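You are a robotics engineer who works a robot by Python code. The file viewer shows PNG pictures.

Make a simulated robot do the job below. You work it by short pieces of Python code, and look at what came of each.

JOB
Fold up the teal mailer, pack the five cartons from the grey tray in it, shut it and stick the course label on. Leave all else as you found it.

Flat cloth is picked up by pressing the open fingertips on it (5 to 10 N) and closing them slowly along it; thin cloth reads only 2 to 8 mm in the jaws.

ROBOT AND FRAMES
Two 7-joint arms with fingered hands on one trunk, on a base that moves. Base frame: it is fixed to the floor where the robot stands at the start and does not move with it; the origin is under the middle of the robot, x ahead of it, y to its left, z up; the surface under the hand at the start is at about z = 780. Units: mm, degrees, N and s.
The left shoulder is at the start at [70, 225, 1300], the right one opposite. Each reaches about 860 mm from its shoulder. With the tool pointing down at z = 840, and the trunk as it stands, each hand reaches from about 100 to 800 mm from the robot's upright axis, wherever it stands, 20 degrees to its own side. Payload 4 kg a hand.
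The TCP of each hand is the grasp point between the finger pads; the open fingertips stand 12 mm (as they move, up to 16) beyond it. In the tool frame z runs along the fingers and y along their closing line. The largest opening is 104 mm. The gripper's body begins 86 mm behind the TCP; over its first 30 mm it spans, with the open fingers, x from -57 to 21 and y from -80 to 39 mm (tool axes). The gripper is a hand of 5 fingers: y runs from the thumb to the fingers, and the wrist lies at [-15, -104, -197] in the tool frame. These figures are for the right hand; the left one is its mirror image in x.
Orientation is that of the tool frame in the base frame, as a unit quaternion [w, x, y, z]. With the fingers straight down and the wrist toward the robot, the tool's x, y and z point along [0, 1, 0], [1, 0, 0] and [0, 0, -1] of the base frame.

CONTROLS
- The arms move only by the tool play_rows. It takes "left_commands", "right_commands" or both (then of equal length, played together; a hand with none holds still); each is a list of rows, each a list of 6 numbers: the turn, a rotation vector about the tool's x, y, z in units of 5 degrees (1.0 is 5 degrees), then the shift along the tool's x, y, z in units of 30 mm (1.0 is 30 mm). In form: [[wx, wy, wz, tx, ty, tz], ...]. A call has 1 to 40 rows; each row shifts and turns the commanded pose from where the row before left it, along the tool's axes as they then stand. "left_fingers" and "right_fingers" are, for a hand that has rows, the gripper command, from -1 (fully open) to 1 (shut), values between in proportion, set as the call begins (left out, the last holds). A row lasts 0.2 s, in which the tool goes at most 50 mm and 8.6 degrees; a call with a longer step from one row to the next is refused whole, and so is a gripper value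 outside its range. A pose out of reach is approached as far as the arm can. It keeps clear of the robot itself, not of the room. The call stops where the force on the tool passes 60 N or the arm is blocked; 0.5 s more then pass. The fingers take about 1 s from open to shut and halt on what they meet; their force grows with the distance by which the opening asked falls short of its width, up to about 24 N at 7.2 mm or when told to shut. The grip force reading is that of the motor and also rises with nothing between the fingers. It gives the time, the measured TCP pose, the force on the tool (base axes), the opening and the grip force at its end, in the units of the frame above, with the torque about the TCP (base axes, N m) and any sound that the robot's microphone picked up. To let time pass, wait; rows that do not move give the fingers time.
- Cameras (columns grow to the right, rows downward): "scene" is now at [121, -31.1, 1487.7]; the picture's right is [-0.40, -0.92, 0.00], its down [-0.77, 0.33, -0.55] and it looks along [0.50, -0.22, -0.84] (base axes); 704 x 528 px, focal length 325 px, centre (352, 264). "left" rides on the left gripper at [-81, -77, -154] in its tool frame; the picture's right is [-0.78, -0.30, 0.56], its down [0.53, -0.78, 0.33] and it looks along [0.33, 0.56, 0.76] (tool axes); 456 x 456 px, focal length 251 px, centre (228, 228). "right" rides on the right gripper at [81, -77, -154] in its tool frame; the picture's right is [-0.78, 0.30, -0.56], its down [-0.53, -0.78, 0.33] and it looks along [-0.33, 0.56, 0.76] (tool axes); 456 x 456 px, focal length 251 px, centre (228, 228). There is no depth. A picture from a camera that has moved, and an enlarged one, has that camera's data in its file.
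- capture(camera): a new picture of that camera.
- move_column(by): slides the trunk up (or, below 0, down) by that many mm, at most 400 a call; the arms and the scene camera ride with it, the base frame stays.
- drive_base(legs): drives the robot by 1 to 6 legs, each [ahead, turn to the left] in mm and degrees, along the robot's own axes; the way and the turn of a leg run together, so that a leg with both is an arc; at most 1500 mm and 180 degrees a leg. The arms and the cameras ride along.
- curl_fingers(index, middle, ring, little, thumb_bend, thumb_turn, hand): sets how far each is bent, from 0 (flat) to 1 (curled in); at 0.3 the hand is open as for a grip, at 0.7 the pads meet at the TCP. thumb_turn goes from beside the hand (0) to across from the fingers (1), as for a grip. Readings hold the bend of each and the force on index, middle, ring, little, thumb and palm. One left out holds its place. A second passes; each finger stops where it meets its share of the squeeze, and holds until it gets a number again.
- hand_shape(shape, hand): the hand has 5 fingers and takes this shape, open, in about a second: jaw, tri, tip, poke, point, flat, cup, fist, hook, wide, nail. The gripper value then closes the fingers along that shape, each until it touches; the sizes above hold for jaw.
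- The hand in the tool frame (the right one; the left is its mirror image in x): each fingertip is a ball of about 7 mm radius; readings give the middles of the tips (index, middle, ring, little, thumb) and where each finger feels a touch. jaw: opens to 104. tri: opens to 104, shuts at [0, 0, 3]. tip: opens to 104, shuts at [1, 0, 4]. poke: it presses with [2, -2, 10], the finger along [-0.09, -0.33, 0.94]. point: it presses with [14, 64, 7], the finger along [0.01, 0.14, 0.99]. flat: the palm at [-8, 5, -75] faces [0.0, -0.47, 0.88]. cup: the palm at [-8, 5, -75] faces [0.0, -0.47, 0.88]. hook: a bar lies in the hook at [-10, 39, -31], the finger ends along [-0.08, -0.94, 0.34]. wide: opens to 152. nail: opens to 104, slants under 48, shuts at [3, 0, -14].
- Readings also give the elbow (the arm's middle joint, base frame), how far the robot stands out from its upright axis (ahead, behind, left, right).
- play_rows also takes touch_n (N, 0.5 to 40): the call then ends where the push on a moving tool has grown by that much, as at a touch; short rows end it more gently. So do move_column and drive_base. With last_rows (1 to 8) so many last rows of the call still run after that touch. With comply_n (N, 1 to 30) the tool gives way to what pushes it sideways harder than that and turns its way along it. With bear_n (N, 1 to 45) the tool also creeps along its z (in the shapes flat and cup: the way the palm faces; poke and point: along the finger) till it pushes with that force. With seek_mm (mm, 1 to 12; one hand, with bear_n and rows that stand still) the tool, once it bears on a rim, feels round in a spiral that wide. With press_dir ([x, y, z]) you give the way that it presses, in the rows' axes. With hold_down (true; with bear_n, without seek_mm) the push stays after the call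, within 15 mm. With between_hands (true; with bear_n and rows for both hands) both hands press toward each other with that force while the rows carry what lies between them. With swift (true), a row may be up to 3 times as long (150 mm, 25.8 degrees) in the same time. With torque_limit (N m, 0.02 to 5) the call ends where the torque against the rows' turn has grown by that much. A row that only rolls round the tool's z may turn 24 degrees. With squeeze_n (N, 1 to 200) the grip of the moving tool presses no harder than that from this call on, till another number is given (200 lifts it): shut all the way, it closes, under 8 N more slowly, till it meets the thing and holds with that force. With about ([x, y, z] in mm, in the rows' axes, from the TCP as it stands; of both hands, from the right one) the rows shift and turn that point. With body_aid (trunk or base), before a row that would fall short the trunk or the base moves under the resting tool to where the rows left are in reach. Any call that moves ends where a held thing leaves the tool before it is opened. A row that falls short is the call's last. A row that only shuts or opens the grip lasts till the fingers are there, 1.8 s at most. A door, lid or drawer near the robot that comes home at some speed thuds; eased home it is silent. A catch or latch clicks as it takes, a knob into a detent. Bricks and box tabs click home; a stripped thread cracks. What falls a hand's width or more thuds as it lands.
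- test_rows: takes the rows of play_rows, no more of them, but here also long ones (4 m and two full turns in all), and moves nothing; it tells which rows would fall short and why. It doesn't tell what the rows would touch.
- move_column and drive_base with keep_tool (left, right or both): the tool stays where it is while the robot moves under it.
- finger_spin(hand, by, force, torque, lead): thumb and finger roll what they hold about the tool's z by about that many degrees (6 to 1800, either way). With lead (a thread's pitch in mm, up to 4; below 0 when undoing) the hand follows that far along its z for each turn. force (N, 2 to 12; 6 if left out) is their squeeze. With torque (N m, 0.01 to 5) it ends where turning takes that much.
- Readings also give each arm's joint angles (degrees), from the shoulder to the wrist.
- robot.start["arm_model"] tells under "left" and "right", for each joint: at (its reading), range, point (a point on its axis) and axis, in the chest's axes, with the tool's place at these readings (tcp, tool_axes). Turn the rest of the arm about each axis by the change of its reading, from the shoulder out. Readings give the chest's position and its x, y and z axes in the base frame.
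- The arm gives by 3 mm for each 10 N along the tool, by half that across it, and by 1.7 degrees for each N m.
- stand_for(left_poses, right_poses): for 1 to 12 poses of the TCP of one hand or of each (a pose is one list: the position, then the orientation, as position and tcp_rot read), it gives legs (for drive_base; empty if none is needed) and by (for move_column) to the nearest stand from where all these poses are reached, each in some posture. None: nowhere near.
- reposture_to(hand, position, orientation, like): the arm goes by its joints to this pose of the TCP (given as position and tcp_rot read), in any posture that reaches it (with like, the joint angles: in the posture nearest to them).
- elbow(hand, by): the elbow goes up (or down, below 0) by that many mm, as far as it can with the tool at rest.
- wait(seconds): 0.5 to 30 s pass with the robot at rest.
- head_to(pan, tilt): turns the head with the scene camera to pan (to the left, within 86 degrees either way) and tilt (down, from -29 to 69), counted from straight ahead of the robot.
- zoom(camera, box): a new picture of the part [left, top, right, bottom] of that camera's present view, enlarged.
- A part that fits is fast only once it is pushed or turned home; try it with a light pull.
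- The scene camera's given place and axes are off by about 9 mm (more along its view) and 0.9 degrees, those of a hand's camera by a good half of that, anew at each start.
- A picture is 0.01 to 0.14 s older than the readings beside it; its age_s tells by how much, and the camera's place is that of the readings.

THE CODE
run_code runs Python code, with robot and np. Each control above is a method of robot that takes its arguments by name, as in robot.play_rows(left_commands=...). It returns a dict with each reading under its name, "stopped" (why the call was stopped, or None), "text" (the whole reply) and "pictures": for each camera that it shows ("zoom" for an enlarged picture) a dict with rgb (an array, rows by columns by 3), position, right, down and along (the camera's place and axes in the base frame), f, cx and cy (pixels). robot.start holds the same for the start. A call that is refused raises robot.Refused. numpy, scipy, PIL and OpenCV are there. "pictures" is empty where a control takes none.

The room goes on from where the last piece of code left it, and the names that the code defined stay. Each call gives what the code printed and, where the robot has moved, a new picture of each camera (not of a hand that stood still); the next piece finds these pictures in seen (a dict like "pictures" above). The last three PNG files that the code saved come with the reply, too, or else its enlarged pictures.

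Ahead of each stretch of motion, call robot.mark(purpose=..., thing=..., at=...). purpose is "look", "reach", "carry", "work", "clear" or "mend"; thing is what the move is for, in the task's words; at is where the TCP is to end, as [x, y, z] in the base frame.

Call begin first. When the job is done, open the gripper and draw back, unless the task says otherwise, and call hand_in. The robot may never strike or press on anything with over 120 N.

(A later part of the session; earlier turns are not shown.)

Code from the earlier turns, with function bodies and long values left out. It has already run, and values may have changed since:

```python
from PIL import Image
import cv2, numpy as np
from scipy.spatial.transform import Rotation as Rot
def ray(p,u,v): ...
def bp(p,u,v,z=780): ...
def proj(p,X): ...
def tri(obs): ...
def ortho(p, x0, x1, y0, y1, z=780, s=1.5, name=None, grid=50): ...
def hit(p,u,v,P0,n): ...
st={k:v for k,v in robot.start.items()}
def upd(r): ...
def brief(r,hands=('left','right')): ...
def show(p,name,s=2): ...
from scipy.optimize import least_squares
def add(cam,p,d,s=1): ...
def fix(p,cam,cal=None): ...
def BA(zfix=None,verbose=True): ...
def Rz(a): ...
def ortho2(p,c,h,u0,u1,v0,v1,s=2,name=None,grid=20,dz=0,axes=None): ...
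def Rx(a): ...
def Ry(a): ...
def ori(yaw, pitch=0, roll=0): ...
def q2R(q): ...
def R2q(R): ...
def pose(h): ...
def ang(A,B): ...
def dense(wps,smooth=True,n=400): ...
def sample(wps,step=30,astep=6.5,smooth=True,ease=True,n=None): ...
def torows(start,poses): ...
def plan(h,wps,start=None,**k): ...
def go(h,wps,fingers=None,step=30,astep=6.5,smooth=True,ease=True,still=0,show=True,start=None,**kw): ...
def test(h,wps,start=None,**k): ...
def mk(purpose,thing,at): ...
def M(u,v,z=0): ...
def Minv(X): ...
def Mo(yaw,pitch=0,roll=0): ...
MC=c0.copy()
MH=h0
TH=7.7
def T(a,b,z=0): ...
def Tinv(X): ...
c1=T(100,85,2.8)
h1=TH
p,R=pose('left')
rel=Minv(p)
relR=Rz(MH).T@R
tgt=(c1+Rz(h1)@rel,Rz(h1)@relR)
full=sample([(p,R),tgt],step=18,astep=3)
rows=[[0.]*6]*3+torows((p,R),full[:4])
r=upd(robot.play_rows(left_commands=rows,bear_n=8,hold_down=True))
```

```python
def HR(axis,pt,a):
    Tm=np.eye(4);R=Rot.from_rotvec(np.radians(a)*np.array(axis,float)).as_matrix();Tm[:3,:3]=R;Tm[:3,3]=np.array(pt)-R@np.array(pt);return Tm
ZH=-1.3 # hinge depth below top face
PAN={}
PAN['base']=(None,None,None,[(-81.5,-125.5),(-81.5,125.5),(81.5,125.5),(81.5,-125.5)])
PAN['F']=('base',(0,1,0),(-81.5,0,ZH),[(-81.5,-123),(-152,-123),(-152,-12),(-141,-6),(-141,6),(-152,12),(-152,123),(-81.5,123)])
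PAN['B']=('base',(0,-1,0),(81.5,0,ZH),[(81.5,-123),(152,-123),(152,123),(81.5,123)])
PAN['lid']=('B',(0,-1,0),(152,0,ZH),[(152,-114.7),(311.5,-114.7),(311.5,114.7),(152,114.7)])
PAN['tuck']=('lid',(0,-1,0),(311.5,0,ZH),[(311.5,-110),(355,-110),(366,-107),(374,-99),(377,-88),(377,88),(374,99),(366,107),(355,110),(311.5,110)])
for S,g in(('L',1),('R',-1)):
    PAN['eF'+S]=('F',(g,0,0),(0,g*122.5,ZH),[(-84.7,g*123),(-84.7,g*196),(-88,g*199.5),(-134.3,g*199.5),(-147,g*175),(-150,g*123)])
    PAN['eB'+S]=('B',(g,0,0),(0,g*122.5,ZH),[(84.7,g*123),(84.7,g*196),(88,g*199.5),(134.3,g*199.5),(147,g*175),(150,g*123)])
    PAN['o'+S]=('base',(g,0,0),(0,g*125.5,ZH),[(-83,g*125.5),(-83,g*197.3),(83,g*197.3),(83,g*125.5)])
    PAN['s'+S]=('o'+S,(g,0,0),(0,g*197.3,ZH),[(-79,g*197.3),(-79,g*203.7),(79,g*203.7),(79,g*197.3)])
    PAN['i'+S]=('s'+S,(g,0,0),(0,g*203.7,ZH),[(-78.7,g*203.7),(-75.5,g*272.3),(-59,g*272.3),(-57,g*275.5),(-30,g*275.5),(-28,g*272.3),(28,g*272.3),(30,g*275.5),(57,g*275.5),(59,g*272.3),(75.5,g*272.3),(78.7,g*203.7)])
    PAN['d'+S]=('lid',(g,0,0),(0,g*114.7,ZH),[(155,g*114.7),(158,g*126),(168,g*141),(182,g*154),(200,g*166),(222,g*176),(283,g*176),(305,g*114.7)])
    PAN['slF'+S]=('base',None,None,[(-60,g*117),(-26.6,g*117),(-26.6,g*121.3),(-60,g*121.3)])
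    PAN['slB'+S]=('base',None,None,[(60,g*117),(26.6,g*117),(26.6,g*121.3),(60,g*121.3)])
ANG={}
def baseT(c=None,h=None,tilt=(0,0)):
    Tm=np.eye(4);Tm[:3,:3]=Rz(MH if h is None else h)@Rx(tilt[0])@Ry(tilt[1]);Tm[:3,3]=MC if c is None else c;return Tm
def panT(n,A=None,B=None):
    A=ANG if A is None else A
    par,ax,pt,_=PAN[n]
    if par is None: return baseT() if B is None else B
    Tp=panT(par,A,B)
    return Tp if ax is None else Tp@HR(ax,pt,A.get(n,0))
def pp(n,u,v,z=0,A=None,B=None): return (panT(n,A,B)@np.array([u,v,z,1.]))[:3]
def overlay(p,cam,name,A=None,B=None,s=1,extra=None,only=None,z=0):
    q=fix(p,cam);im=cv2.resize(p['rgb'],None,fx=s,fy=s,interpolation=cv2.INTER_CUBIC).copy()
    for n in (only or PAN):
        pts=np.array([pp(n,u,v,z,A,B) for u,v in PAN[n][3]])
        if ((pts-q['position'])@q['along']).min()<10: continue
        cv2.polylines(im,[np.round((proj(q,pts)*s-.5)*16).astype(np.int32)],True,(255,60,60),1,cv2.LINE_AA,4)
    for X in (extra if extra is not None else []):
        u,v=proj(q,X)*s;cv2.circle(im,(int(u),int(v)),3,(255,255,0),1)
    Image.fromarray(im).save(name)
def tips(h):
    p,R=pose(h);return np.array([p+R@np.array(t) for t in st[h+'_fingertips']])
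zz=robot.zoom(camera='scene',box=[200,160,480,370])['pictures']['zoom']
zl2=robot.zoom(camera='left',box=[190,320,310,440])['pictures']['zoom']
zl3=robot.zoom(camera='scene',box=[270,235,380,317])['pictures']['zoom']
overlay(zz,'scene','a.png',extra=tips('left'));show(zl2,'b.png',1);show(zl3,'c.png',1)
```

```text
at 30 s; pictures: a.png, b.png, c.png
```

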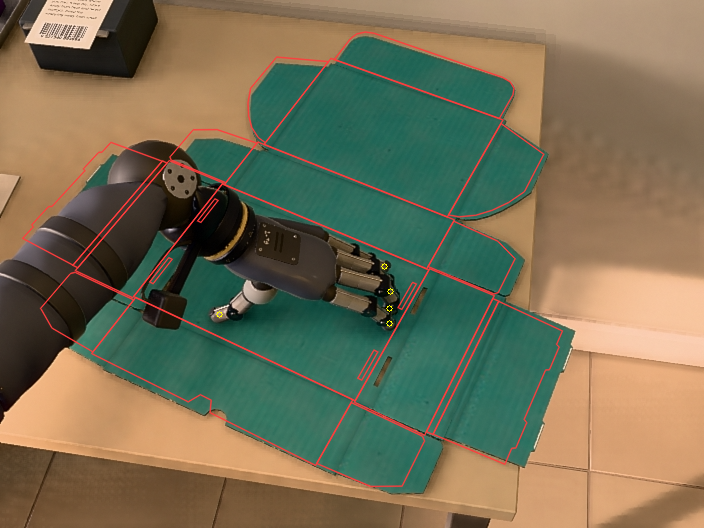

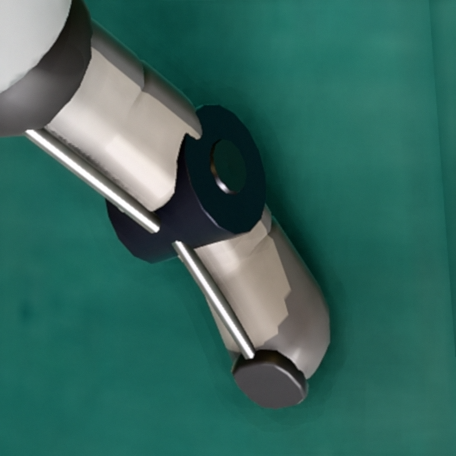

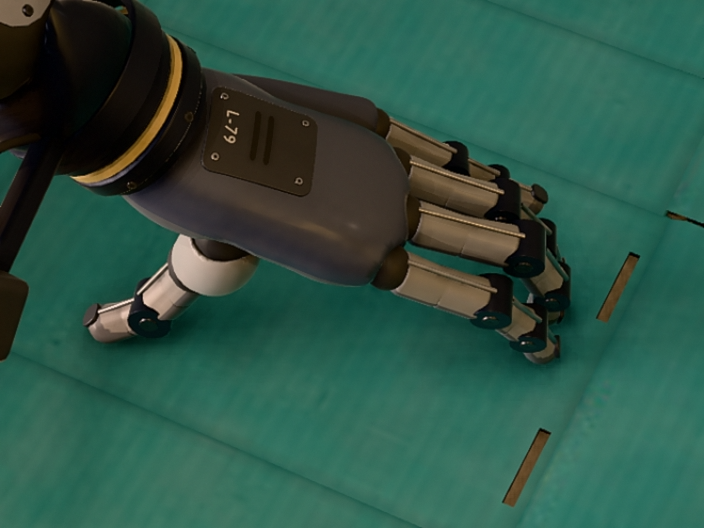

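```python
FE={}
for S,g in(('L',1),('R',-1)):
    FE.update({S+'Fslot_far':('base',-26.6,g*119.1),S+'Fslot_near':('base',-60,g*119.1),S+'Bslot_far':('base',60,g*119.1),S+'Bslot_near':('base',26.6,g*119.1),
    S+'inner_far':('i'+S,75.5,g*272.3),S+'inner_near':('i'+S,-75.5,g*272.3),S+'Fear1':('eF'+S,-134.3,g*199.5),S+'Fear2':('eF'+S,-147,g*175),S+'Bear1':('eB'+S,134.3,g*199.5),S+'Bear2':('eB'+S,147,g*175),
    S+'Fear0':('eF'+S,-88,g*199.5),S+'Bear0':('eB'+S,88,g*199.5),
    'Fwall'+S:('F',-152,g*123),'Bwall'+S:('B',152,g*123),'notch'+S:('F',-152,g*12),'lid'+S:('lid',311.5,g*114.7),'lid0'+S:('lid',152,g*114.7),S+'flap1':('d'+S,283,g*176),S+'flap2':('d'+S,222,g*176),
    S+'outer_near':('o'+S,-83,g*197.3),S+'outer_far':('o'+S,83,g*197.3),'baseF'+S:('base',-81.5,g*123),'baseB'+S:('base',81.5,g*123),'tuck'+S:('tuck',355,g*110)})
def fitbox(obs,free=(),pose_free=True,tilt=False,setit=True,verbose=True):
    # obs: list of (pic,cam,{feat:(u,v)},scale)
    global MC,MH
    free=list(free)
    x0=np.array([MC[0],MC[1],MH,MC[2],0,0]+[ANG.get(n,0) for n in free],float)
    def un(x):
        A=dict(ANG);A.update({n:x[6+i] for i,n in enumerate(free)})
        return A,baseT(np.array([x[0],x[1],x[3]]),x[2],(x[4],x[5]))
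    def f(x):
        A,B=un(x);res=[]
        for p,cam,d,s in obs:
            q=fix(p,cam)
            for k,uv in d.items():
                fe=FE[k] if isinstance(k,str) else k
                X=pp(fe[0],fe[1],fe[2],fe[3] if len(fe)>3 else 0,A,B)
                res+=list((proj(q,X)-np.array(uv)/s)/np.hypot(1,q['f']*.0008))
        w=.001 if pose_free else 10
        res+=list((x[:3]-x0[:3])*w)+list((x[3:6]-x0[3:6])*(.05 if tilt else 30))+list((x[6:]-x0[6:])*.005)
        return np.array(res)
    s=least_squares(f,x0,loss='soft_l1');x=s.x
    if verbose:
        print('c',x[:2],'h %.2f'%x[2],'z/tilt',x[3:6],{n:round(x[6+i],1) for i,n in enumerate(free)})
        ks=[k for o in obs for k in o[2]];print({str(k):tuple(np.round(s.fun[2*i:2*i+2],1).tolist()) for i,k in enumerate(ks) if np.abs(s.fun[2*i:2*i+2]).max()>1.5})
    if setit:
        if pose_free: MC=np.array([x[0],x[1],MC[2]]);MH=x[2]
        ANG.update({n:x[6+i] for i,n in enumerate(free)})
    return x
fitbox([(zz,'scene',dict(RFslot_far=(392,356),RFslot_near=(376,386),RBslot_far=(425,288),RBslot_near=(414,315),Rinner_far=(574,329),Rinner_near=(526,467),RFear1=(424,492),lidL=(329,63),Lflap1=(270,63),Rflap1=(549,157)),1)])
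print([Minv(t) for t in tips('left')])
mk('mend','teal mailer',M(-10,25,0))
p,R=pose('left')
r=go('left',[(p+[0,4,12],R),(M(-10,25,16),Mo(-70,2))],step=20)
r=upd(robot.curl_fingers(index=.08,middle=.07,ring=.09,little=.1,hand='left'));print(r['left_fingertips'],r['left_bend'])
```

```text
c [ 533.8 -321.3] h -8.28 z/tilt [782.8   0.   -0. ] {}
{'Lflap1': (3.6, 0.6), 'Rflap1': (-1.4, -2.8)}
[array([   1.6, -105.1,    8.9]), array([ 18.1, -98.4,   7.5]), array([ 34.2, -92.2,  12.3]), array([ 47.3, -78.9,  30.9]), array([-56.4,  51.1,   7. ])]
t 31.9 stopped: None
left p [ 525.4 -296.2  794.5] q [0.017, 0.995, 0.103, -0.001] F [-0.3, -0.9, 0.7] T [-0.01, 0.01, -0.02] w 151.8 ff [0.0, 0.1, 0.1, 0.0, 0.1, 0.0] J [33.1, 21.4, -29.9, 57.8, 72.0, -74.3, -83.3]
{"left joints allow a turn about the tool's z of": [40.0, -120.0]}
 rows 5 err [-2.1 -1.  -4.3] 0.3
[[-10.5, 88.2, -14.7], [10.3, 87.5, -5.4], [30.6, 85.6, -14.0], [49.4, 71.4, -29.8], [0.3, -83.2, -15.7]] [0.08, 0.14, 0.1, 0.1, 0.0, 1.0]
at 33 s; pictures: scene, left
```

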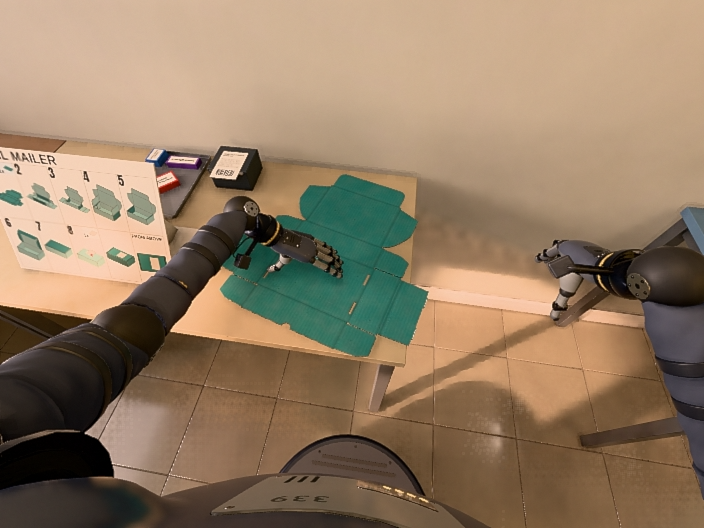

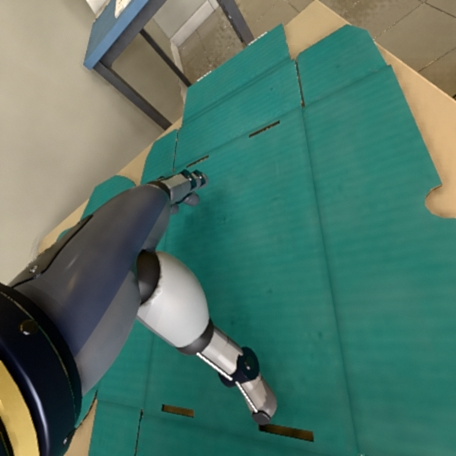

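```python
r=robot.capture(camera='scene');print(r['text'][:900])
robot.zoom(camera='scene',box=[255,215,365,297]);
```

```text
taken
at 33 s; pictures: 058_zoom.png
```

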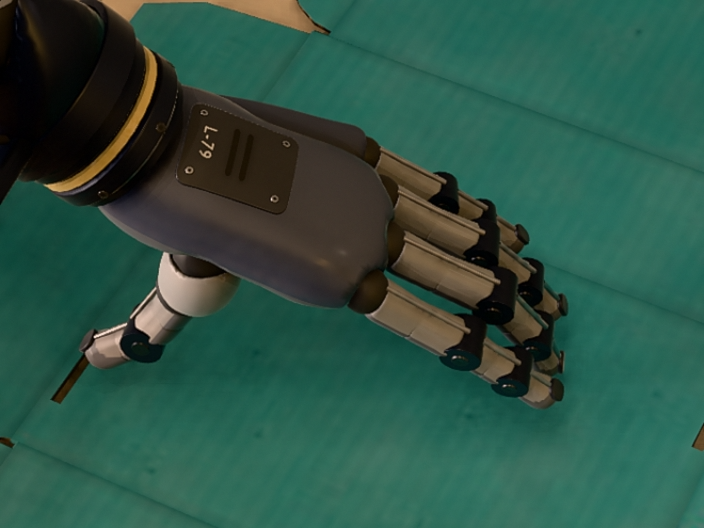

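```python
mk('reach','teal mailer',M(-10,22,-5))
r=go('left',[(M(-10,22,-10),Mo(-70,3.3))],step=5,ease=False,touch_n=5)
print(r['left_fingertips'],r.get('left_touch'),r['left_bend'])
```

```text
t 34.9 stopped: stopped in row 5 (left hand): the force on the tool changed by as much as was asked; the commanded pose now lies on the row's line, as far along as the tool got
left p [ 528.4 -297.1  777.3] q [0.022, 0.995, 0.102, -0.001] F [1.1, -0.3, 2.8] T [0.17, 0.04, 0.06] w 157.1 ff [0.0, 0.1, 0.0, 0.0, 1.9, 0.0] J [33.9, 19.8, -29.7, 52.4, 72.5, -73.0, -87.4]
{'left_touch': [None, None, None, None, [0.0, -83.9, -9.0]], "left joints allow a turn about the tool's z of": [30.0, -120.0], 'stopped in row 5 (left hand)': "the force on the tool changed by as much as was asked; the commanded pose now lies on the row's line, as far along as the tool got"}
 rows 5 err [1.3 1.  4.5] 0.9
[[-10.5, 88.2, -14.7], [9.6, 97.1, -10.5], [31.9, 87.4, -14.1], [49.4, 71.4, -29.8], [0.2, -83.8, -16.0]] [None, None, None, None, [0.0, -83.9, -9.0]] [0.08, 0.07, 0.09, 0.1, 0.0, 1.0]
at 35 s; pictures: scene, left
```

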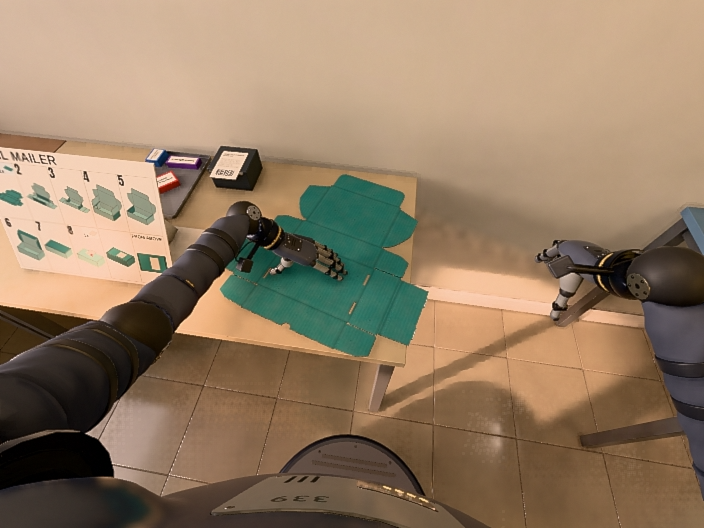

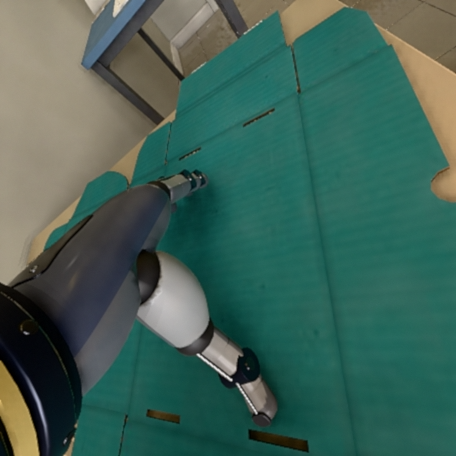

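```python
p,R=pose('left');Rl=Mo(-70,1.7);rel=Minv(p);relR=Rz(MH).T@Rl
tgt=(c1+Rz(h1)@rel,Rz(h1)@relR)
full=sample([(p,Rl),tgt],step=16,astep=3)
mk('carry','teal mailer',tgt[0])
rows=torows((p,ori(MH-70,3.3)),[(p,Rl)]*4+full[:4])
r=upd(robot.play_rows(left_commands=rows,bear_n=12,hold_down=True));brief(r,('left',));print(r['left_fingertips'],r.get('left_touch'),np.array(r['left_position'])-p)
zz=robot.zoom(camera='scene',box=[200,160,480,370])['pictures']['zoom']
p2,R2=pose('left');h2=np.degrees(np.arctan2(R2[1,1],R2[0,1]))+70;cpred=p2-Rz(h2)@rel;cpred[2]=MC[2];print(cpred,h2)
overlay(zz,'scene','a.png',B=baseT(cpred,h2),extra=tips('left'))
```

```text
t 37.0 stopped: None
left p [ 509.  -341.5  775. ] q [0.015, 0.99, 0.142, 0.006] F [2.0, 3.3, 13.2] T [0.33, 0.04, -0.13] w 157.5 ff [0.0, 3.8, 0.1, 0.1, 9.2, 0.0] J [26.9, 19.6, -30.8, 65.4, 67.0, -67.7, -74.7]
{'left_still pressing with': 12, 'left_touch': [None, [9.6, 95.0, -5.4], None, None, [1.5, -84.4, -11.0]], "left joints allow a turn about the tool's z of": [60.0, -100.0]}
[[-10.5, 88.2, -14.7], [8.4, 96.3, -10.1], [31.9, 87.4, -14.1], [49.4, 71.4, -29.8], [2.7, -83.5, -15.9]] [None, [9.6, 95.0, -5.4], None, None, [1.5, -84.4, -11.0]] [-19.4 -44.4  -2.3]
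[ 516.4 -365.2  782.8] -3.6818344359996473
at 37 s; pictures: scene, left, a.png
```

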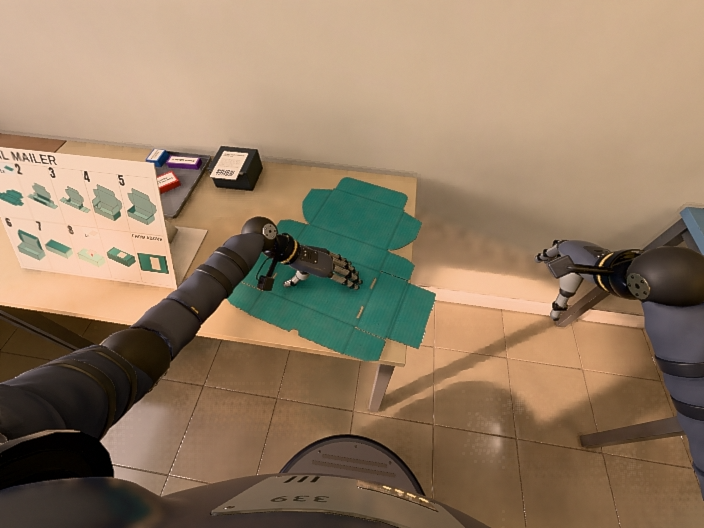

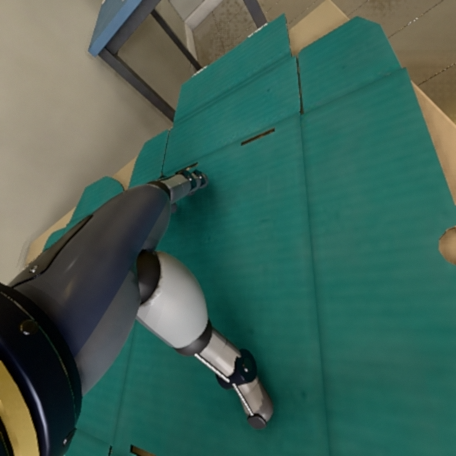

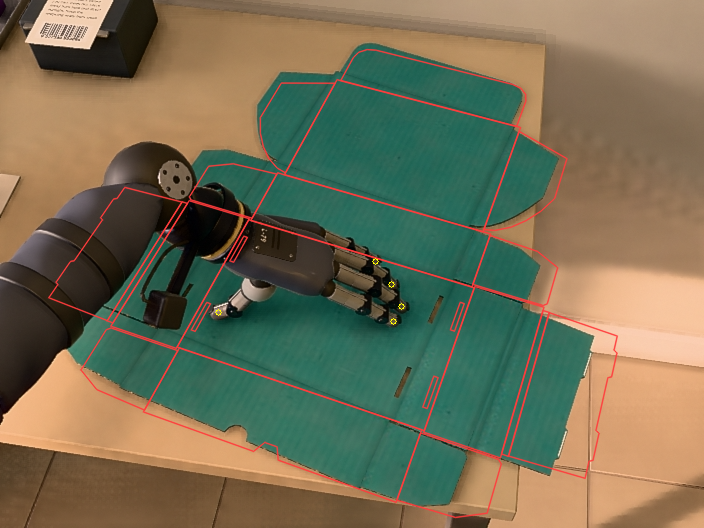

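```python
c_prev,h_prev=MC.copy(),MH
fitbox([(zz,'scene',dict(RFslot_far=(410,368),RFslot_near=(396,398),RBslot_far=(441,296),RBslot_near=(430,323),Rinner_far=(593,336),Rinner_near=(550,475),RFear1=(447,504),lidL=(336,73),Lflap1=(279,72),Rflap1=(559,158),notchR=(247,443)),1)])
print('moved',MC-c_prev,MH-h_prev)
print([Minv(t) for t in tips('left')])
def report(c,h):
    for nm,(u,v) in dict(FwR=(-152,-123),Fw60=(-152,-60),baseFR=(-81,-125),baseBR=(81,-125),lid170=(170,-115),lid220=(220,-115),lid300=(300,-115),tip=(0,-272),Ltip=(-75,272),tuckL=(377,100)).items():
        print(nm,Tinv(c+Rz(h)@np.array([u,v,0]))[:2],end='; ')
    print()
report(MC,MH)
for d,dh in(((-15,-45),-10),((-15,-55),-10),((-10,-50),-14)):
    report(MC+Rz(TH)@np.array([d[0],d[1],0]),MH+dh)
```

```text
c [ 524.9 -340.6] h -6.84 z/tilt [782.8  -0.   -0. ] {}
{'RFear1': (1.9, 0.4)}
moved [ -9.  -19.3   0. ] 1.433162061447323
[array([  9.1, -87.6,   9.6]), array([ 29.7, -87.7,   5.4]), array([ 47.8, -70.2,   9.3]), array([ 57.3, -48.2,  24.6]), array([-46.3,  75.4,   5.5])]
FwR [ -1.  135.4]; Fw60 [ 14.9 196.3]; baseFR [ 67.3 115.6]; baseBR [224.1  74.9]; lid170 [312.7  62.2]; lid220 [361.1  49.7]; lid300 [438.6  29.6]; tip [108.8 -47. ]; Ltip [172.8 498.4]; tuckL [567.1 218.4]; 
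FwR [-27.3 122.5]; Fw60 [ -1.1 179.8]; baseFR [36.5 91.2]; baseBR [183.8  23.9]; lid170 [268.9  -4. ]; lid220 [314.4 -24.7]; lid300 [387.2 -58. ]; tip [ 49.1 -76.2]; Ltip [206.8 449.8]; tuckL [546.5 105.6]; 
FwR [-27.3 112.5]; Fw60 [ -1.1 169.8]; baseFR [36.5 81.2]; baseBR [183.8  13.9]; lid170 [268.9 -14. ]; lid220 [314.4 -34.7]; lid300 [387.2 -68. ]; tip [ 49.1 -86.2]; Ltip [206.8 439.8]; tuckL [546.5  95.6]; 
FwR [-25.2 130.8]; Fw60 [  4.9 186.2]; baseFR [36.2 95.2]; baseBR [178.5  17.7]; lid170 [261.4 -16. ]; lid220 [305.4 -39.9]; lid300 [375.6 -78.1]; tip [ 37.1 -72.7]; Ltip [231.2 441. ]; tuckL [546.  74.];
at 37 s; pictures: none, as the robot has not moved
```

```python
p,R=pose('left');yaw=np.degrees(np.arctan2(R[1,1],R[0,1]));print(yaw)
q=p+Rz(TH)@np.array([-48,-100,0]);Q=Rz(-28)@R
test('left',[(q,Q)])
mk('carry','teal mailer',q)
rows=plan('left',[(q,Q)],step=16,astep=3.5)
r=upd(robot.play_rows(left_commands=rows,bear_n=14,hold_down=True));brief(r,('left',));print(r['left_fingertips'],r.get('left_touch'),np.array(r['left_position'])-p)
zz=robot.zoom(camera='scene',box=[210,170,490,380])['pictures']['zoom']
```

```text
-73.68183443599965
every row is in reach
left fingertips at the last pose, as now bent (base frame): [[444.0, -532.0, 785.0], [461.0, -544.0, 781.0], [484.0, -540.0, 784.0], [506.0, -528.0, 800.0], [491.0, -367.0, 781.0]]
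t 39.5 stopped: None
left p [ 475.3 -447.4  773.9] q [0.008, 0.995, -0.097, 0.002] F [1.9, 3.8, 11.5] T [0.42, -0.14, 0.22] w 158.0 ff [0.1, 2.6, 0.3, 0.0, 8.6, 0.0] J [31.4, 10.6, -41.6, 62.1, 66.2, -77.2, -87.1]
{'left_still pressing with': 14, 'left_touch': [None, [14.6, 98.8, -8.1], None, None, [-1.3, -85.3, -11.3]], "left joints allow a turn about the tool's z of": [70.0, -100.0]}
[[-10.5, 88.2, -14.7], [15.0, 99.1, -13.0], [31.1, 87.3, -15.2], [49.4, 71.4, -29.8], [-0.7, -86.2, -17.0]] [None, [14.6, 98.8, -8.1], None, None, [-1.3, -85.3, -11.3]] [ -33.7 -105.9   -1.1]
at 39 s; pictures: scene, left, 066_zoom.png
```

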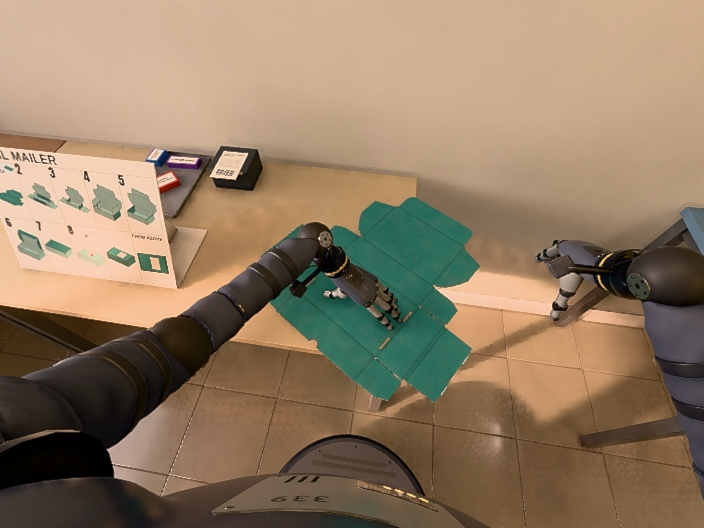

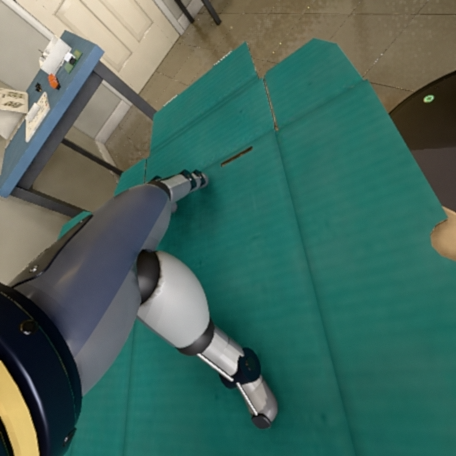

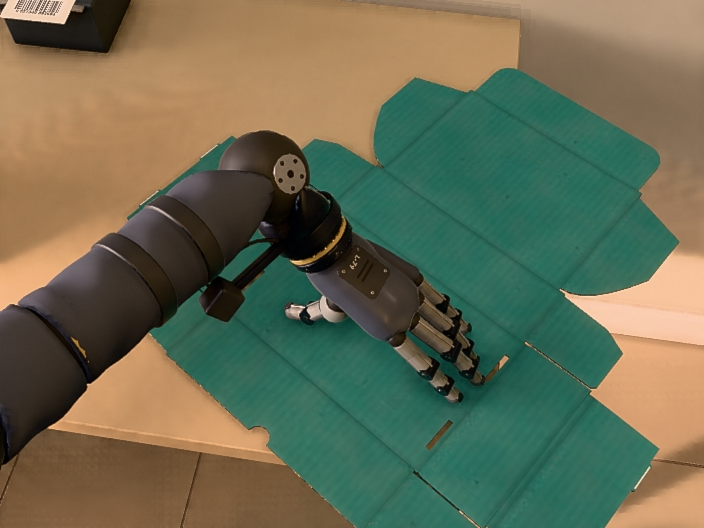

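```python
c_prev,h_prev=MC.copy(),MH
zz2=robot.zoom(camera='scene',box=[330,290,490,410])['pictures']['zoom']
fitbox([(zz,'scene',dict(RFslot_far=(450,422),RFslot_near=(429,448),RBslot_far=(507,357),Rinner_far=(658,448),lidL=(473,91),lidR=(639,191),Lflap1=(415,78),Rflap1=(679,241),notchR=(266,445),RBear1=(622,354),LBear1=(315,140),Linner_far=(232,137)),1),
 (seen['left'],'left',dict(RFslot_far=(221,165),RFslot_near=(252,148),Rinner_near=(246,41),RFear1=(315,39),notchR=(447,219),FwallR=(368,80)),1)],free=['oR','iR','F','dR','eFR','eBR'])
print('moved',MC-c_prev,MH-h_prev);report(MC,MH)
overlay(zz,'scene','a.png',extra=[T(a,0) for a in range(0,601,50)]+[T(0,b) for b in range(0,601,50)])
overlay(zz2,'scene','b.png',extra=[T(a,0) for a in range(0,601,50)]+[T(0,b) for b in range(0,601,50)])
print([Minv(t) for t in tips('left')])
```

```text
c [ 499.9 -436.9] h -25.54 z/tilt [782.8  -0.    0. ] {'oR': np.float64(-7.0), 'iR': np.float64(15.8), 'F': np.float64(-0.7), 'dR': np.float64(2.6), 'eFR': np.float64(-0.1), 'eBR': np.float64(0.4)}
{'RFslot_near': (-1.9, 0.8), 'lidL': (-2.1, -0.7), 'lidR': (1.8, 2.9)}
moved [-24.9 -96.3   0. ] -18.698118086381946
FwR [-55.1 104.6]; Fw60 [-20.6 157.3]; baseFR [ 3.2 64. ]; baseBR [138.7 -24.8]; lid170 [218.6 -65.2]; lid220 [260.4 -92.6]; lid300 [ 327.3 -136.5]; tip [  -9.7 -103.4]; Ltip [225.8 392.7]; tuckL [509.6   1.1]; 
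[array([  -6.1, -107.9,    7.1]), array([  21.3, -112.1,    5.7]), array([ 34. , -96.7,   7.8]), array([ 47.6, -76.5,  22.3]), array([-40. ,  63.5,   6.7])]
at 39 s; pictures: a.png, b.png
```

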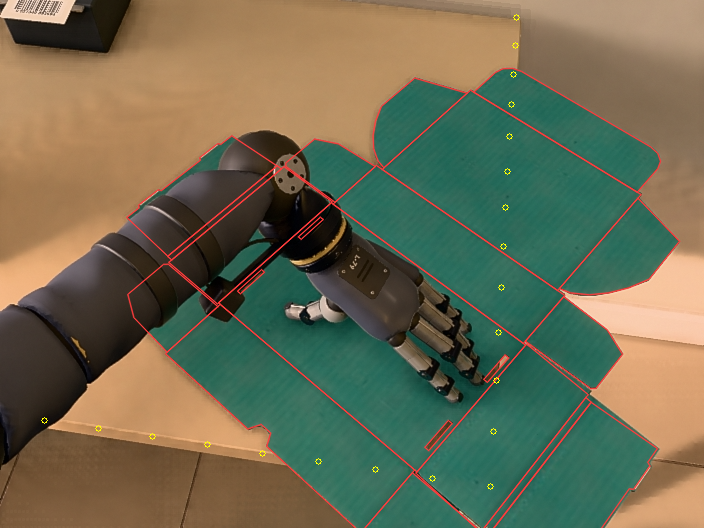

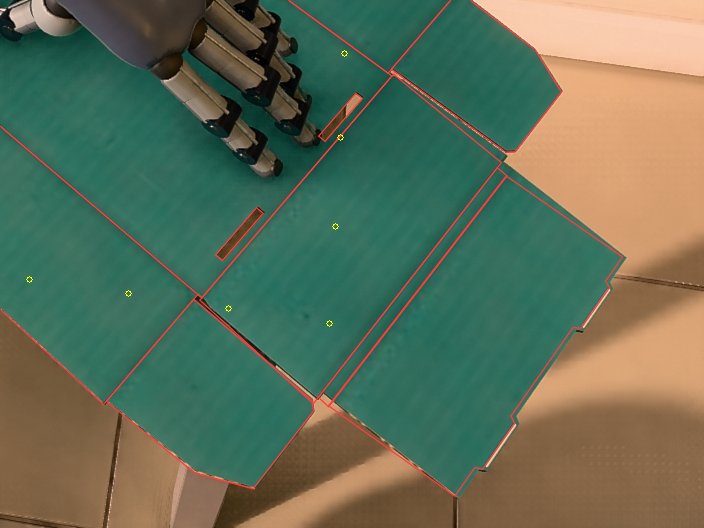

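```python
ANG={}
mk('reach','teal mailer front wall',pose('right')[0])
r=upd(robot.curl_fingers(index=0.0,middle=1,ring=1,little=1,thumb_bend=0.4,thumb_turn=0.0,hand='right'));print(r['right_fingertips'],r['right_bend'])
brief(r)
robot.zoom(camera='scene',box=[500,215,660,335]);
```

```text
[[9.6, 76.1, -6.2], [-9.2, -8.9, -18.7], [-24.1, -11.5, -16.9], [-36.1, -8.2, -19.3], [52.3, -46.9, -7.8]] [0.17, 0.81, 0.79, 0.77, 0.42, 0.66]
t 41.4 stopped: None
left p [ 475.3 -447.5  773.7] q [0.008, 0.995, -0.096, 0.002] F [1.4, 3.3, 14.5] T [0.38, -0.14, 0.19] w 158.1 ff [0.3, 3.3, 0.5, 0.0, 10.0, 0.0] J [31.4, 10.6, -41.6, 62.1, 66.2, -77.1, -87.1]
right p [ 526.4 -788.5  974.6] q [0.0, 0.654, 0.757, 0.0] F [0.3, 0.7, 0.4] T [0.03, -0.02, 0.0] w 115.1 ff [0.1, 0.0, 0.1, 0.0, 0.1, 0.0] J [4.0, 39.5, -3.1, 122.4, 30.5, -82.1, 22.4]
{'left_mean force': [1.47, 3.67, 13.24], 'left_still pressing with': 14, 'left_touch': [None, [14.8, 99.8, -8.5], [31.0, 86.8, -7.9], None, [-1.2, -84.7, -12.5]], 'right_mean force': [-0.25, -0.04, -0.04]}
at 41 s; pictures: scene, right, 070_zoom.png
```

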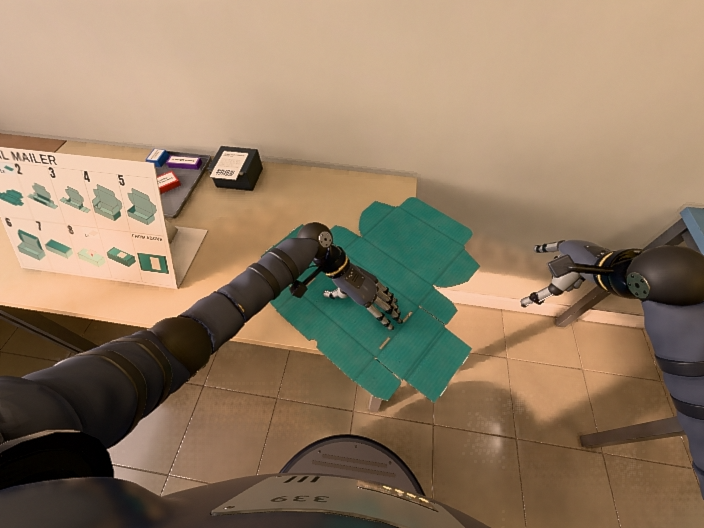

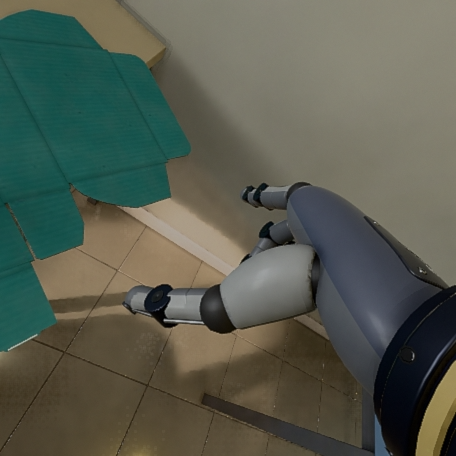

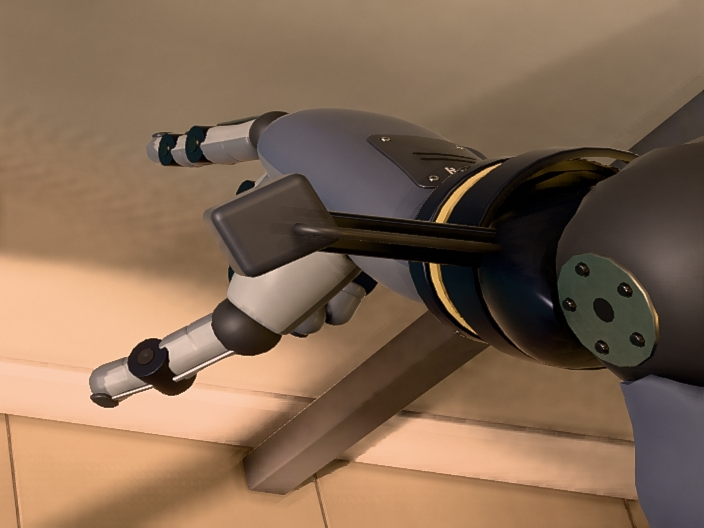

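```python
TIP={'right':np.array([14.,100,-22]),'left':np.array([-14.,100,-22])}
def fp(h,X,R): return (np.array(X)-R@TIP[h],R)
def arcF(th,s=56,v=-95,off=10):
    t=np.radians(th);return M(-81.5-s*np.cos(t)-off*np.sin(t),v,ZH+s*np.sin(t)-off*np.cos(t))
Rf=Mo(45,0)
w=[fp('right',M(-150,-240,90),Mo(42,0)),fp('right',M(-185,-140,0),Rf)]
w2=[fp('right',M(-143,-100,-24),Rf)]+[fp('right',arcF(t),Rf) for t in(10,30,50,70,90,110)]
test('right',w);test('right',w2,start=w[-1])
```

```text
right hand would fall short: row 6, 7, 8, 9, 10, 11, 12, 13 (row 6: joint 4 at its end (1 is at the shoulder); short by 29.0 mm and 0.0 degrees; another posture of the arm reaches the last pose; with body_aid the robot looks for a place from which the rows are in reach)
right fingertips at the last pose, as now bent (base frame): [[251.0, -495.0, 767.0], [178.0, -541.0, 780.0], [179.0, -557.0, 779.0], [187.0, -567.0, 780.0], [121.0, -495.0, 769.0]]
every row is in reach
right fingertips at the last pose, as now bent (base frame): [[717.0, -799.0, 1035.0], [636.0, -830.0, 1048.0], [635.0, -845.0, 1047.0], [640.0, -857.0, 1048.0], [590.0, -774.0, 1037.0]]
at 41 s; pictures: scene
```

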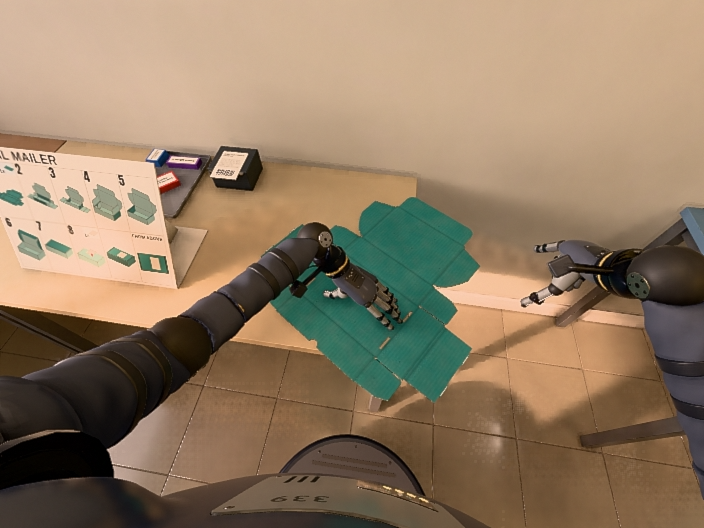

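```python
AM=robot.start['arm_model']
def chest():
    return np.array(st['chest position'],float),np.array(st['chest axes'],float).T
def FKc(h,q):
    m=AM[h];Tm=np.eye(4);pts=[]
    for i in range(7):
        pts.append((Tm@np.append(m['point'][i],1))[:3])
        a=np.array(m['axis'][i]);Tm=Tm@HR(a/np.linalg.norm(a),m['point'][i],q[i]-m['at'][i])
    return (Tm@np.append(m['tcp'],1))[:3],Tm[:3,:3]@np.array(m['tool_axes']).T,np.array(pts)
def FK(h,q,ch=None):
    c,A=ch or chest();p,R,pts=FKc(h,q);return c+A@p,A@R,pts@A.T+c
for h in('left','right'):
    p,R,pts=FK(h,st[h+'_joint angles']);print(p-pose(h)[0],ang(R,pose(h)[1]),pts[3],st[h+'_elbow'],pts[5])
def IK(h,p,R,q0=None,ch=None,wq=.02):
    q0=np.array(st[h+'_joint angles'] if q0 is None else q0,float);rg=np.array(AM[h]['range'])
    def f(q):
        a,B,_=FK(h,q,ch);return np.concatenate([a-p,np.degrees(Rot.from_matrix(R.T@B).as_rotvec())*3,(q-q0)*wq])
    s=least_squares(f,np.clip(q0,rg[:,0]+1.01,rg[:,1]-1.01),bounds=(rg[:,0]+1,rg[:,1]-1))
    return s.x,np.linalg.norm(s.fun[:6])
def chain(h,wps,ch=None,q0=None,pr=True):
    q=st[h+'_joint angles'] if q0 is None else q0;out=[]
    for p,R in wps:
        q,e=IK(h,p,R,q,ch);pts=FK(h,q,ch)[2];out.append((q,e,pts))
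        if pr: print('q',np.round(q),'e %.1f'%e,'elb',np.round(pts[3]),'wr',np.round(pts[5]))
    return out
def test(h,wps,**k):
    k.setdefault('step',80);k.setdefault('astep',20)
    r=robot.test_rows(**{h+'_commands':plan(h,wps,ease=False,**k)});print(r['text'].split('\n')[0]);return r
for yaw,pit in((45,0),(55,0),(45,-10),(55,-8)):
    Rf=Mo(yaw,pit)
    w=[fp('right',M(-90,-290,50),Mo(45,-10)),fp('right',M(-172,-150,0),Rf),fp('right',M(-143,-100,-24),Rf)]+[fp('right',arcF(t),Rf) for t in(10,50,90,110)]
    print(yaw,pit);chain('right',w);test('right',w)
```

```text
[-2.1  0.3 -0.9] 0.12901855516986807 [ 220.4 -242.1 1029.1] [219.3, -241.3, 1030.2] [ 507.4 -344.3  968.4]
[-0.  -0.4  0.1] 0.15061719801042836 [ 179.1 -962.3 1047. ] [180.3, -964.0, 1045.2] [ 424.8 -818.9 1171.7]
45 0
q [-52.  31. -20. 139. -11. -57.  30.] e 0.0 elb [ -76. -955. 1109.] wr [ 142. -744. 1041.]
q [-45.   5. -37. 114. -45. -43.  37.] e 0.0 elb [-106. -807. 1056.] wr [  97. -594.  958.]
q [-35.  -0. -36. 106. -41. -45.  35.] e 0.0 elb [ -65. -773. 1021.] wr [ 145. -561.  934.]
q [-35.  -0. -37. 110. -40. -49.  32.] e 0.0 elb [ -65. -772. 1021.] wr [ 151. -558.  957.]
q [-35.   0. -38. 117. -37. -55.  28.] e 0.0 elb [ -64. -775. 1020.] wr [ 163. -564.  993.]
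q [-31.   1. -36. 121. -30. -60.  23.] e 0.0 elb [ -43. -780. 1008.] wr [ 193. -579. 1013.]
q [-28.   2. -34. 121. -27. -61.  22.] e 0.0 elb [ -29. -784. 1002.] wr [ 211. -587. 1013.]
right hand would fall short: row 3, 4, 5 (row 3: joint 4 at its end (1 is at the shoulder); short by 30.0 mm and 1.0 degrees; another posture of the arm reaches the last pose; with body_aid the robot looks for a place from which the rows are in reach)
55 0
q [-52.  31. -20. 139. -11. -57.  30.] e 0.0 elb [ -76. -955. 1109.] wr [ 142. -744. 1041.]
q [-42.  12. -37. 117. -32. -43.  26.] e 0.0 elb [ -82. -846. 1046.] wr [ 116. -624.  958.]
q [-31.   7. -37. 108. -28. -44.  24.] e 0.0 elb [ -40. -812. 1011.] wr [ 164. -591.  934.]
q [-31.   7. -38. 113. -27. -49.  22.] e 0.0 elb [ -39. -812. 1010.] wr [ 170. -589.  957.]
q [-30.   8. -38. 120. -24. -55.  19.] e 0.0 elb [ -34. -817. 1009.] wr [ 182. -594.  993.]
q [-26.  10. -35. 123. -17. -60.  16.] e 0.0 elb [ -11. -825. 1000.] wr [ 213. -609. 1013.]
q [-24.  11. -34. 123. -14. -61.  15.] e 0.0 elb [   4. -830.  995.] wr [ 230. -617. 1013.]
right hand would fall short: row 3, 4, 5 (row 3: joint 4 at its end (1 is at the shoulder); short by 37.0 mm and 1.0 degrees; another posture of the arm reaches the last pose; with body_aid the robot looks for a place from which the rows are in reach)
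45 -10
q [-52.  31. -20. 139. -11. -57.  30.] e 0.0 elb [ -76. -955. 1109.] wr [ 142. -744. 1041.]
q [-40.   4. -39. 119. -34. -60.  29.] e 0.0 elb [ -86. -802. 1038.] wr [ 129. -582.  991.]
q [-31.  -1. -38. 110. -31. -61.  27.] e 0.0 elb [ -44. -765. 1008.] wr [ 176. -550.  967.]
q [-30.  -2. -38. 114. -31. -65.  25.] e 0.0 elb [ -43. -760. 1008.] wr [ 183. -547.  989.]
q [-30.  -3. -39. 120. -29. -72.  21.] e 0.0 elb [ -40. -756. 1006.] wr [ 195. -553. 1026.]
q [-26.  -2. -35. 123. -25. -77.  17.] e 0.0 elb [ -18. -754.  996.] wr [ 225. -567. 1046.]
q [-23.  -2. -33. 123. -21. -78.  15.] e 0.0 elb [  -5. -756.  991.] wr [ 243. -576. 1046.]
right hand would fall short: row 3, 4 (row 3: joint 4 at its end (1 is at the shoulder); short by 8.0 mm and 0.0 degrees; another posture of the arm reaches the last pose; with body_aid the robot looks for a place from which the rows are in reach)
55 -8
q [-52.  31. -20. 139. -11. -57.  30.] e 0.0 elb [ -76. -955. 1109.] wr [ 142. -744. 1041.]
q [-38.  11. -39. 121. -25. -57.  21.] e 0.0 elb [ -65. -840. 1032.] wr [ 139. -611.  985.]
q [-28.   6. -38. 112. -22. -58.  20.] e 0.0 elb [ -24. -803. 1001.] wr [ 187. -578.  961.]
q [-27.   5. -39. 115. -21. -63.  18.] e 0.0 elb [ -22. -799. 1000.] wr [ 193. -576.  983.]
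q [-26.   5. -38. 122. -19. -70.  15.] e 0.0 elb [ -16. -798.  997.] wr [ 205. -581. 1020.]
q [-22.   6. -35. 125. -14. -75.  12.] e 0.0 elb [   7. -800.  989.] wr [ 236. -596. 1039.]
q [-20.   7. -33. 124. -11. -75.  11.] e 0.0 elb [  21. -803.  985.] wr [ 253. -605. 1040.]
right hand would fall short: row 3, 4, 5 (row 3: joint 4 at its end (1 is at the shoulder); short by 23.0 mm and 1.0 degrees; another posture of the arm reaches the last pose; with body_aid the robot looks for a place from which the rows are in reach)
at 41 s; pictures: scene
```

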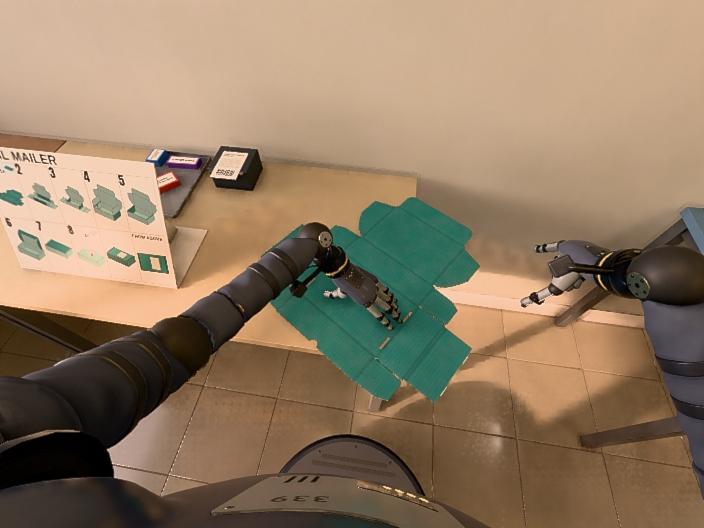

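```python
Rf=Mo(50,0)
w=[fp('right',M(60,-370,70),Mo(40,0)),fp('right',M(-110,-250,30),Mo(48,0)),fp('right',M(-170,-160,18),Rf),fp('right',M(-172,-135,-18),Rf)]
wa=[fp('right',M(-143,-100,-24),Rf)]+[fp('right',arcF(t),Rf) for t in(10,50,90,110)]
chain('right',w+wa);r=test('right',w+wa)
if 'every row' in r['text']:
    mk('reach','teal mailer front wall',w[-1][0])
    r=go('right',w,step=38);print(r['right_fingertips'],r['right_bend'],[Minv(t) for t in tips('right')])
    robot.zoom(camera='scene',box=[270,300,470,450])
```

```text
q [-55.  31.  13. 130.  24. -39.   7.] e 0.0 elb [ -79. -963. 1121.] wr [ 204. -876. 1028.]
q [-58.   5. -11. 128.  -5. -34.  -4.] e 0.0 elb [-152. -822. 1110.] wr [ 115. -720.  988.]
q [-57. -12. -21. 120. -21. -31.  -7.] e 0.0 elb [-156. -725. 1109.] wr [ 103. -619.  976.]
q [-52. -15. -19. 111. -23. -27.  -6.] e 0.0 elb [-138. -702. 1091.] wr [ 112. -596.  940.]
q [-45. -18. -18. 107. -23. -32.  -7.] e 0.0 elb [-107. -684. 1064.] wr [ 154. -577.  934.]
q [-45. -19. -20. 111. -23. -35.  -8.] e 0.0 elb [-110. -680. 1068.] wr [ 160. -574.  957.]
q [-46. -19. -22. 119. -23. -42. -10.] e 0.0 elb [-112. -679. 1071.] wr [ 172. -580.  993.]
q [-41. -18. -20. 122. -19. -50. -13.] e 0.0 elb [ -93. -682. 1053.] wr [ 202. -594. 1013.]
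q [-38. -17. -18. 122. -16. -52. -13.] e 0.0 elb [ -78. -685. 1040.] wr [ 220. -603. 1013.]
every row is in reach
t 45.7 stopped: None
right p [ 201.6 -537.6  743. ] q [0.0, 0.542, 0.84, 0.004] F [0.3, -0.3, 0.8] T [0.0, -0.02, -0.01] w 140.2 ff [0.0, 0.0, 0.1, 0.1, 0.0, 0.1] J [-40.4, 6.6, -37.5, 110.8, -40.2, -41.7, 34.4]
{'left_still pressing with': 14, 'left_touch': [None, [14.9, 99.0, -8.5], [30.5, 86.7, -8.0], None, [0.3, -84.9, -11.9]], "right joints allow a turn about the tool's z of": [10.0, -280.0]}
 rows 19 err [0.3 1.1 0.2] 0.5
[[11.4, 98.8, -27.2], [-7.6, -6.8, -56.5], [-24.1, -10.0, -62.5], [-35.2, -9.7, -66.5], [87.1, -36.3, -36.4]] [0.0, 1.0, 1.0, 1.0, 0.37, 0.35] [array([-170.9, -136.8,  -11.9]), array([-224.4, -230. ,   16.6]), array([-213.9, -243.1,   22.5]), array([-205.2, -250.1,   26.5]), array([-315.8, -191.4,   -3.3])]
at 46 s; pictures: scene, right, 082_zoom.png
```

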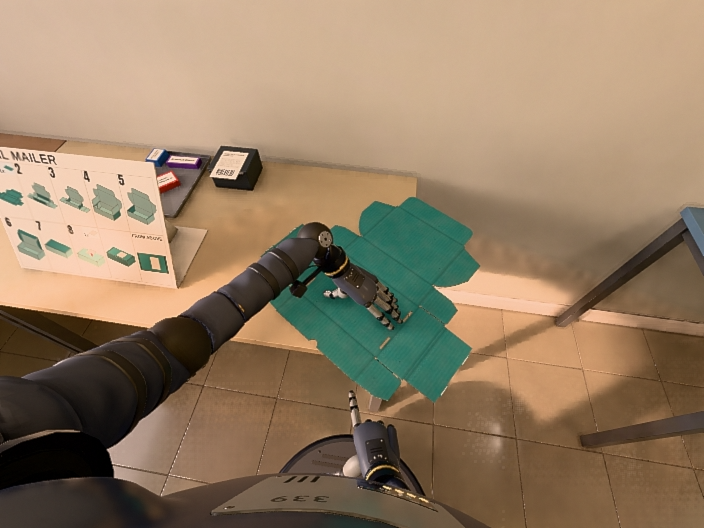

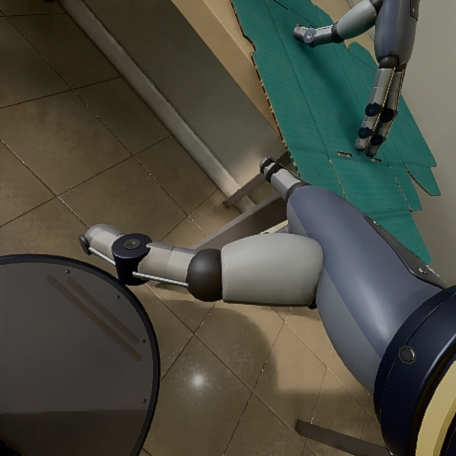

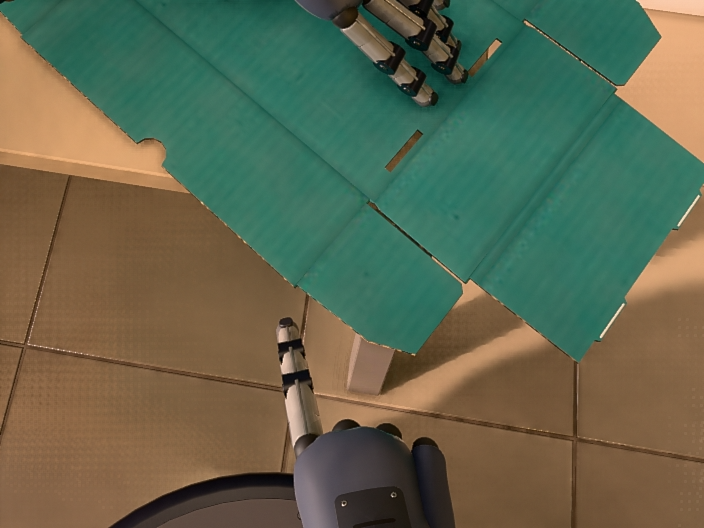

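```python
TIP={'right':np.array([11.4,98.8,-27.2]),'left':np.array([-11.4,98.8,-27.2])}
Rf=Mo(50,0)
wa=[fp('right',M(-143,-97,-24),Rf)]+[fp('right',arcF(t,s=58,v=-92),Rf) for t in(5,20,35,50,65,80,95,110)]
mk('work','teal mailer front wall',wa[-1][0])
r=go('right',wa,step=12,still=4);print(r['right_fingertips'],r['right_bend'],Minv(tips('right')[0]),r.get('left_wrist_force'),r['left_finger forces'])
zz=robot.zoom(camera='scene',box=[260,230,480,395])['pictures']['zoom']
```

```text
t 50.4 stopped: None
right p [ 309.  -539.3  809.4] q [-0.002, 0.536, 0.844, -0.007] F [-3.5, 2.7, -1.4] T [-0.17, 0.08, 0.39] w 141.4 ff [4.5, 0.0, 0.0, 0.1, 0.1, 0.1] J [-18.2, 14.9, -43.0, 120.5, -19.8, -65.4, 30.6]
{'left_mean force': [3.01, -1.48, 13.91], 'left_still pressing with': 14, 'left_touch': [None, [14.1, 99.3, -7.9], [31.4, 87.4, -8.3], None, [3.0, -84.4, -10.7]], 'right_mean force': [-3.68, 0.53, -1.9], 'right_touch': [[7.6, 100.3, -26.1], None, None, None, None], "right joints allow a turn about the tool's z of": [40.0, -290.0]}
 rows 21 err [-1.9  1.3 -2.8] 1.1
[[10.9, 94.2, -22.9], [-7.6, -6.8, -56.5], [-24.1, -10.0, -62.5], [-36.0, -10.0, -67.2], [105.9, -18.0, -76.6]] [0.03, 1.0, 1.0, 1.0, 0.33, 0.02] [-76.8 -94.6  48.1] [2.9, -2.0, 13.3] [0.1, 3.4, 0.3, 0.1, 10.4, 0.0]
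at 50 s; pictures: scene, right, left, 085_zoom.png
```

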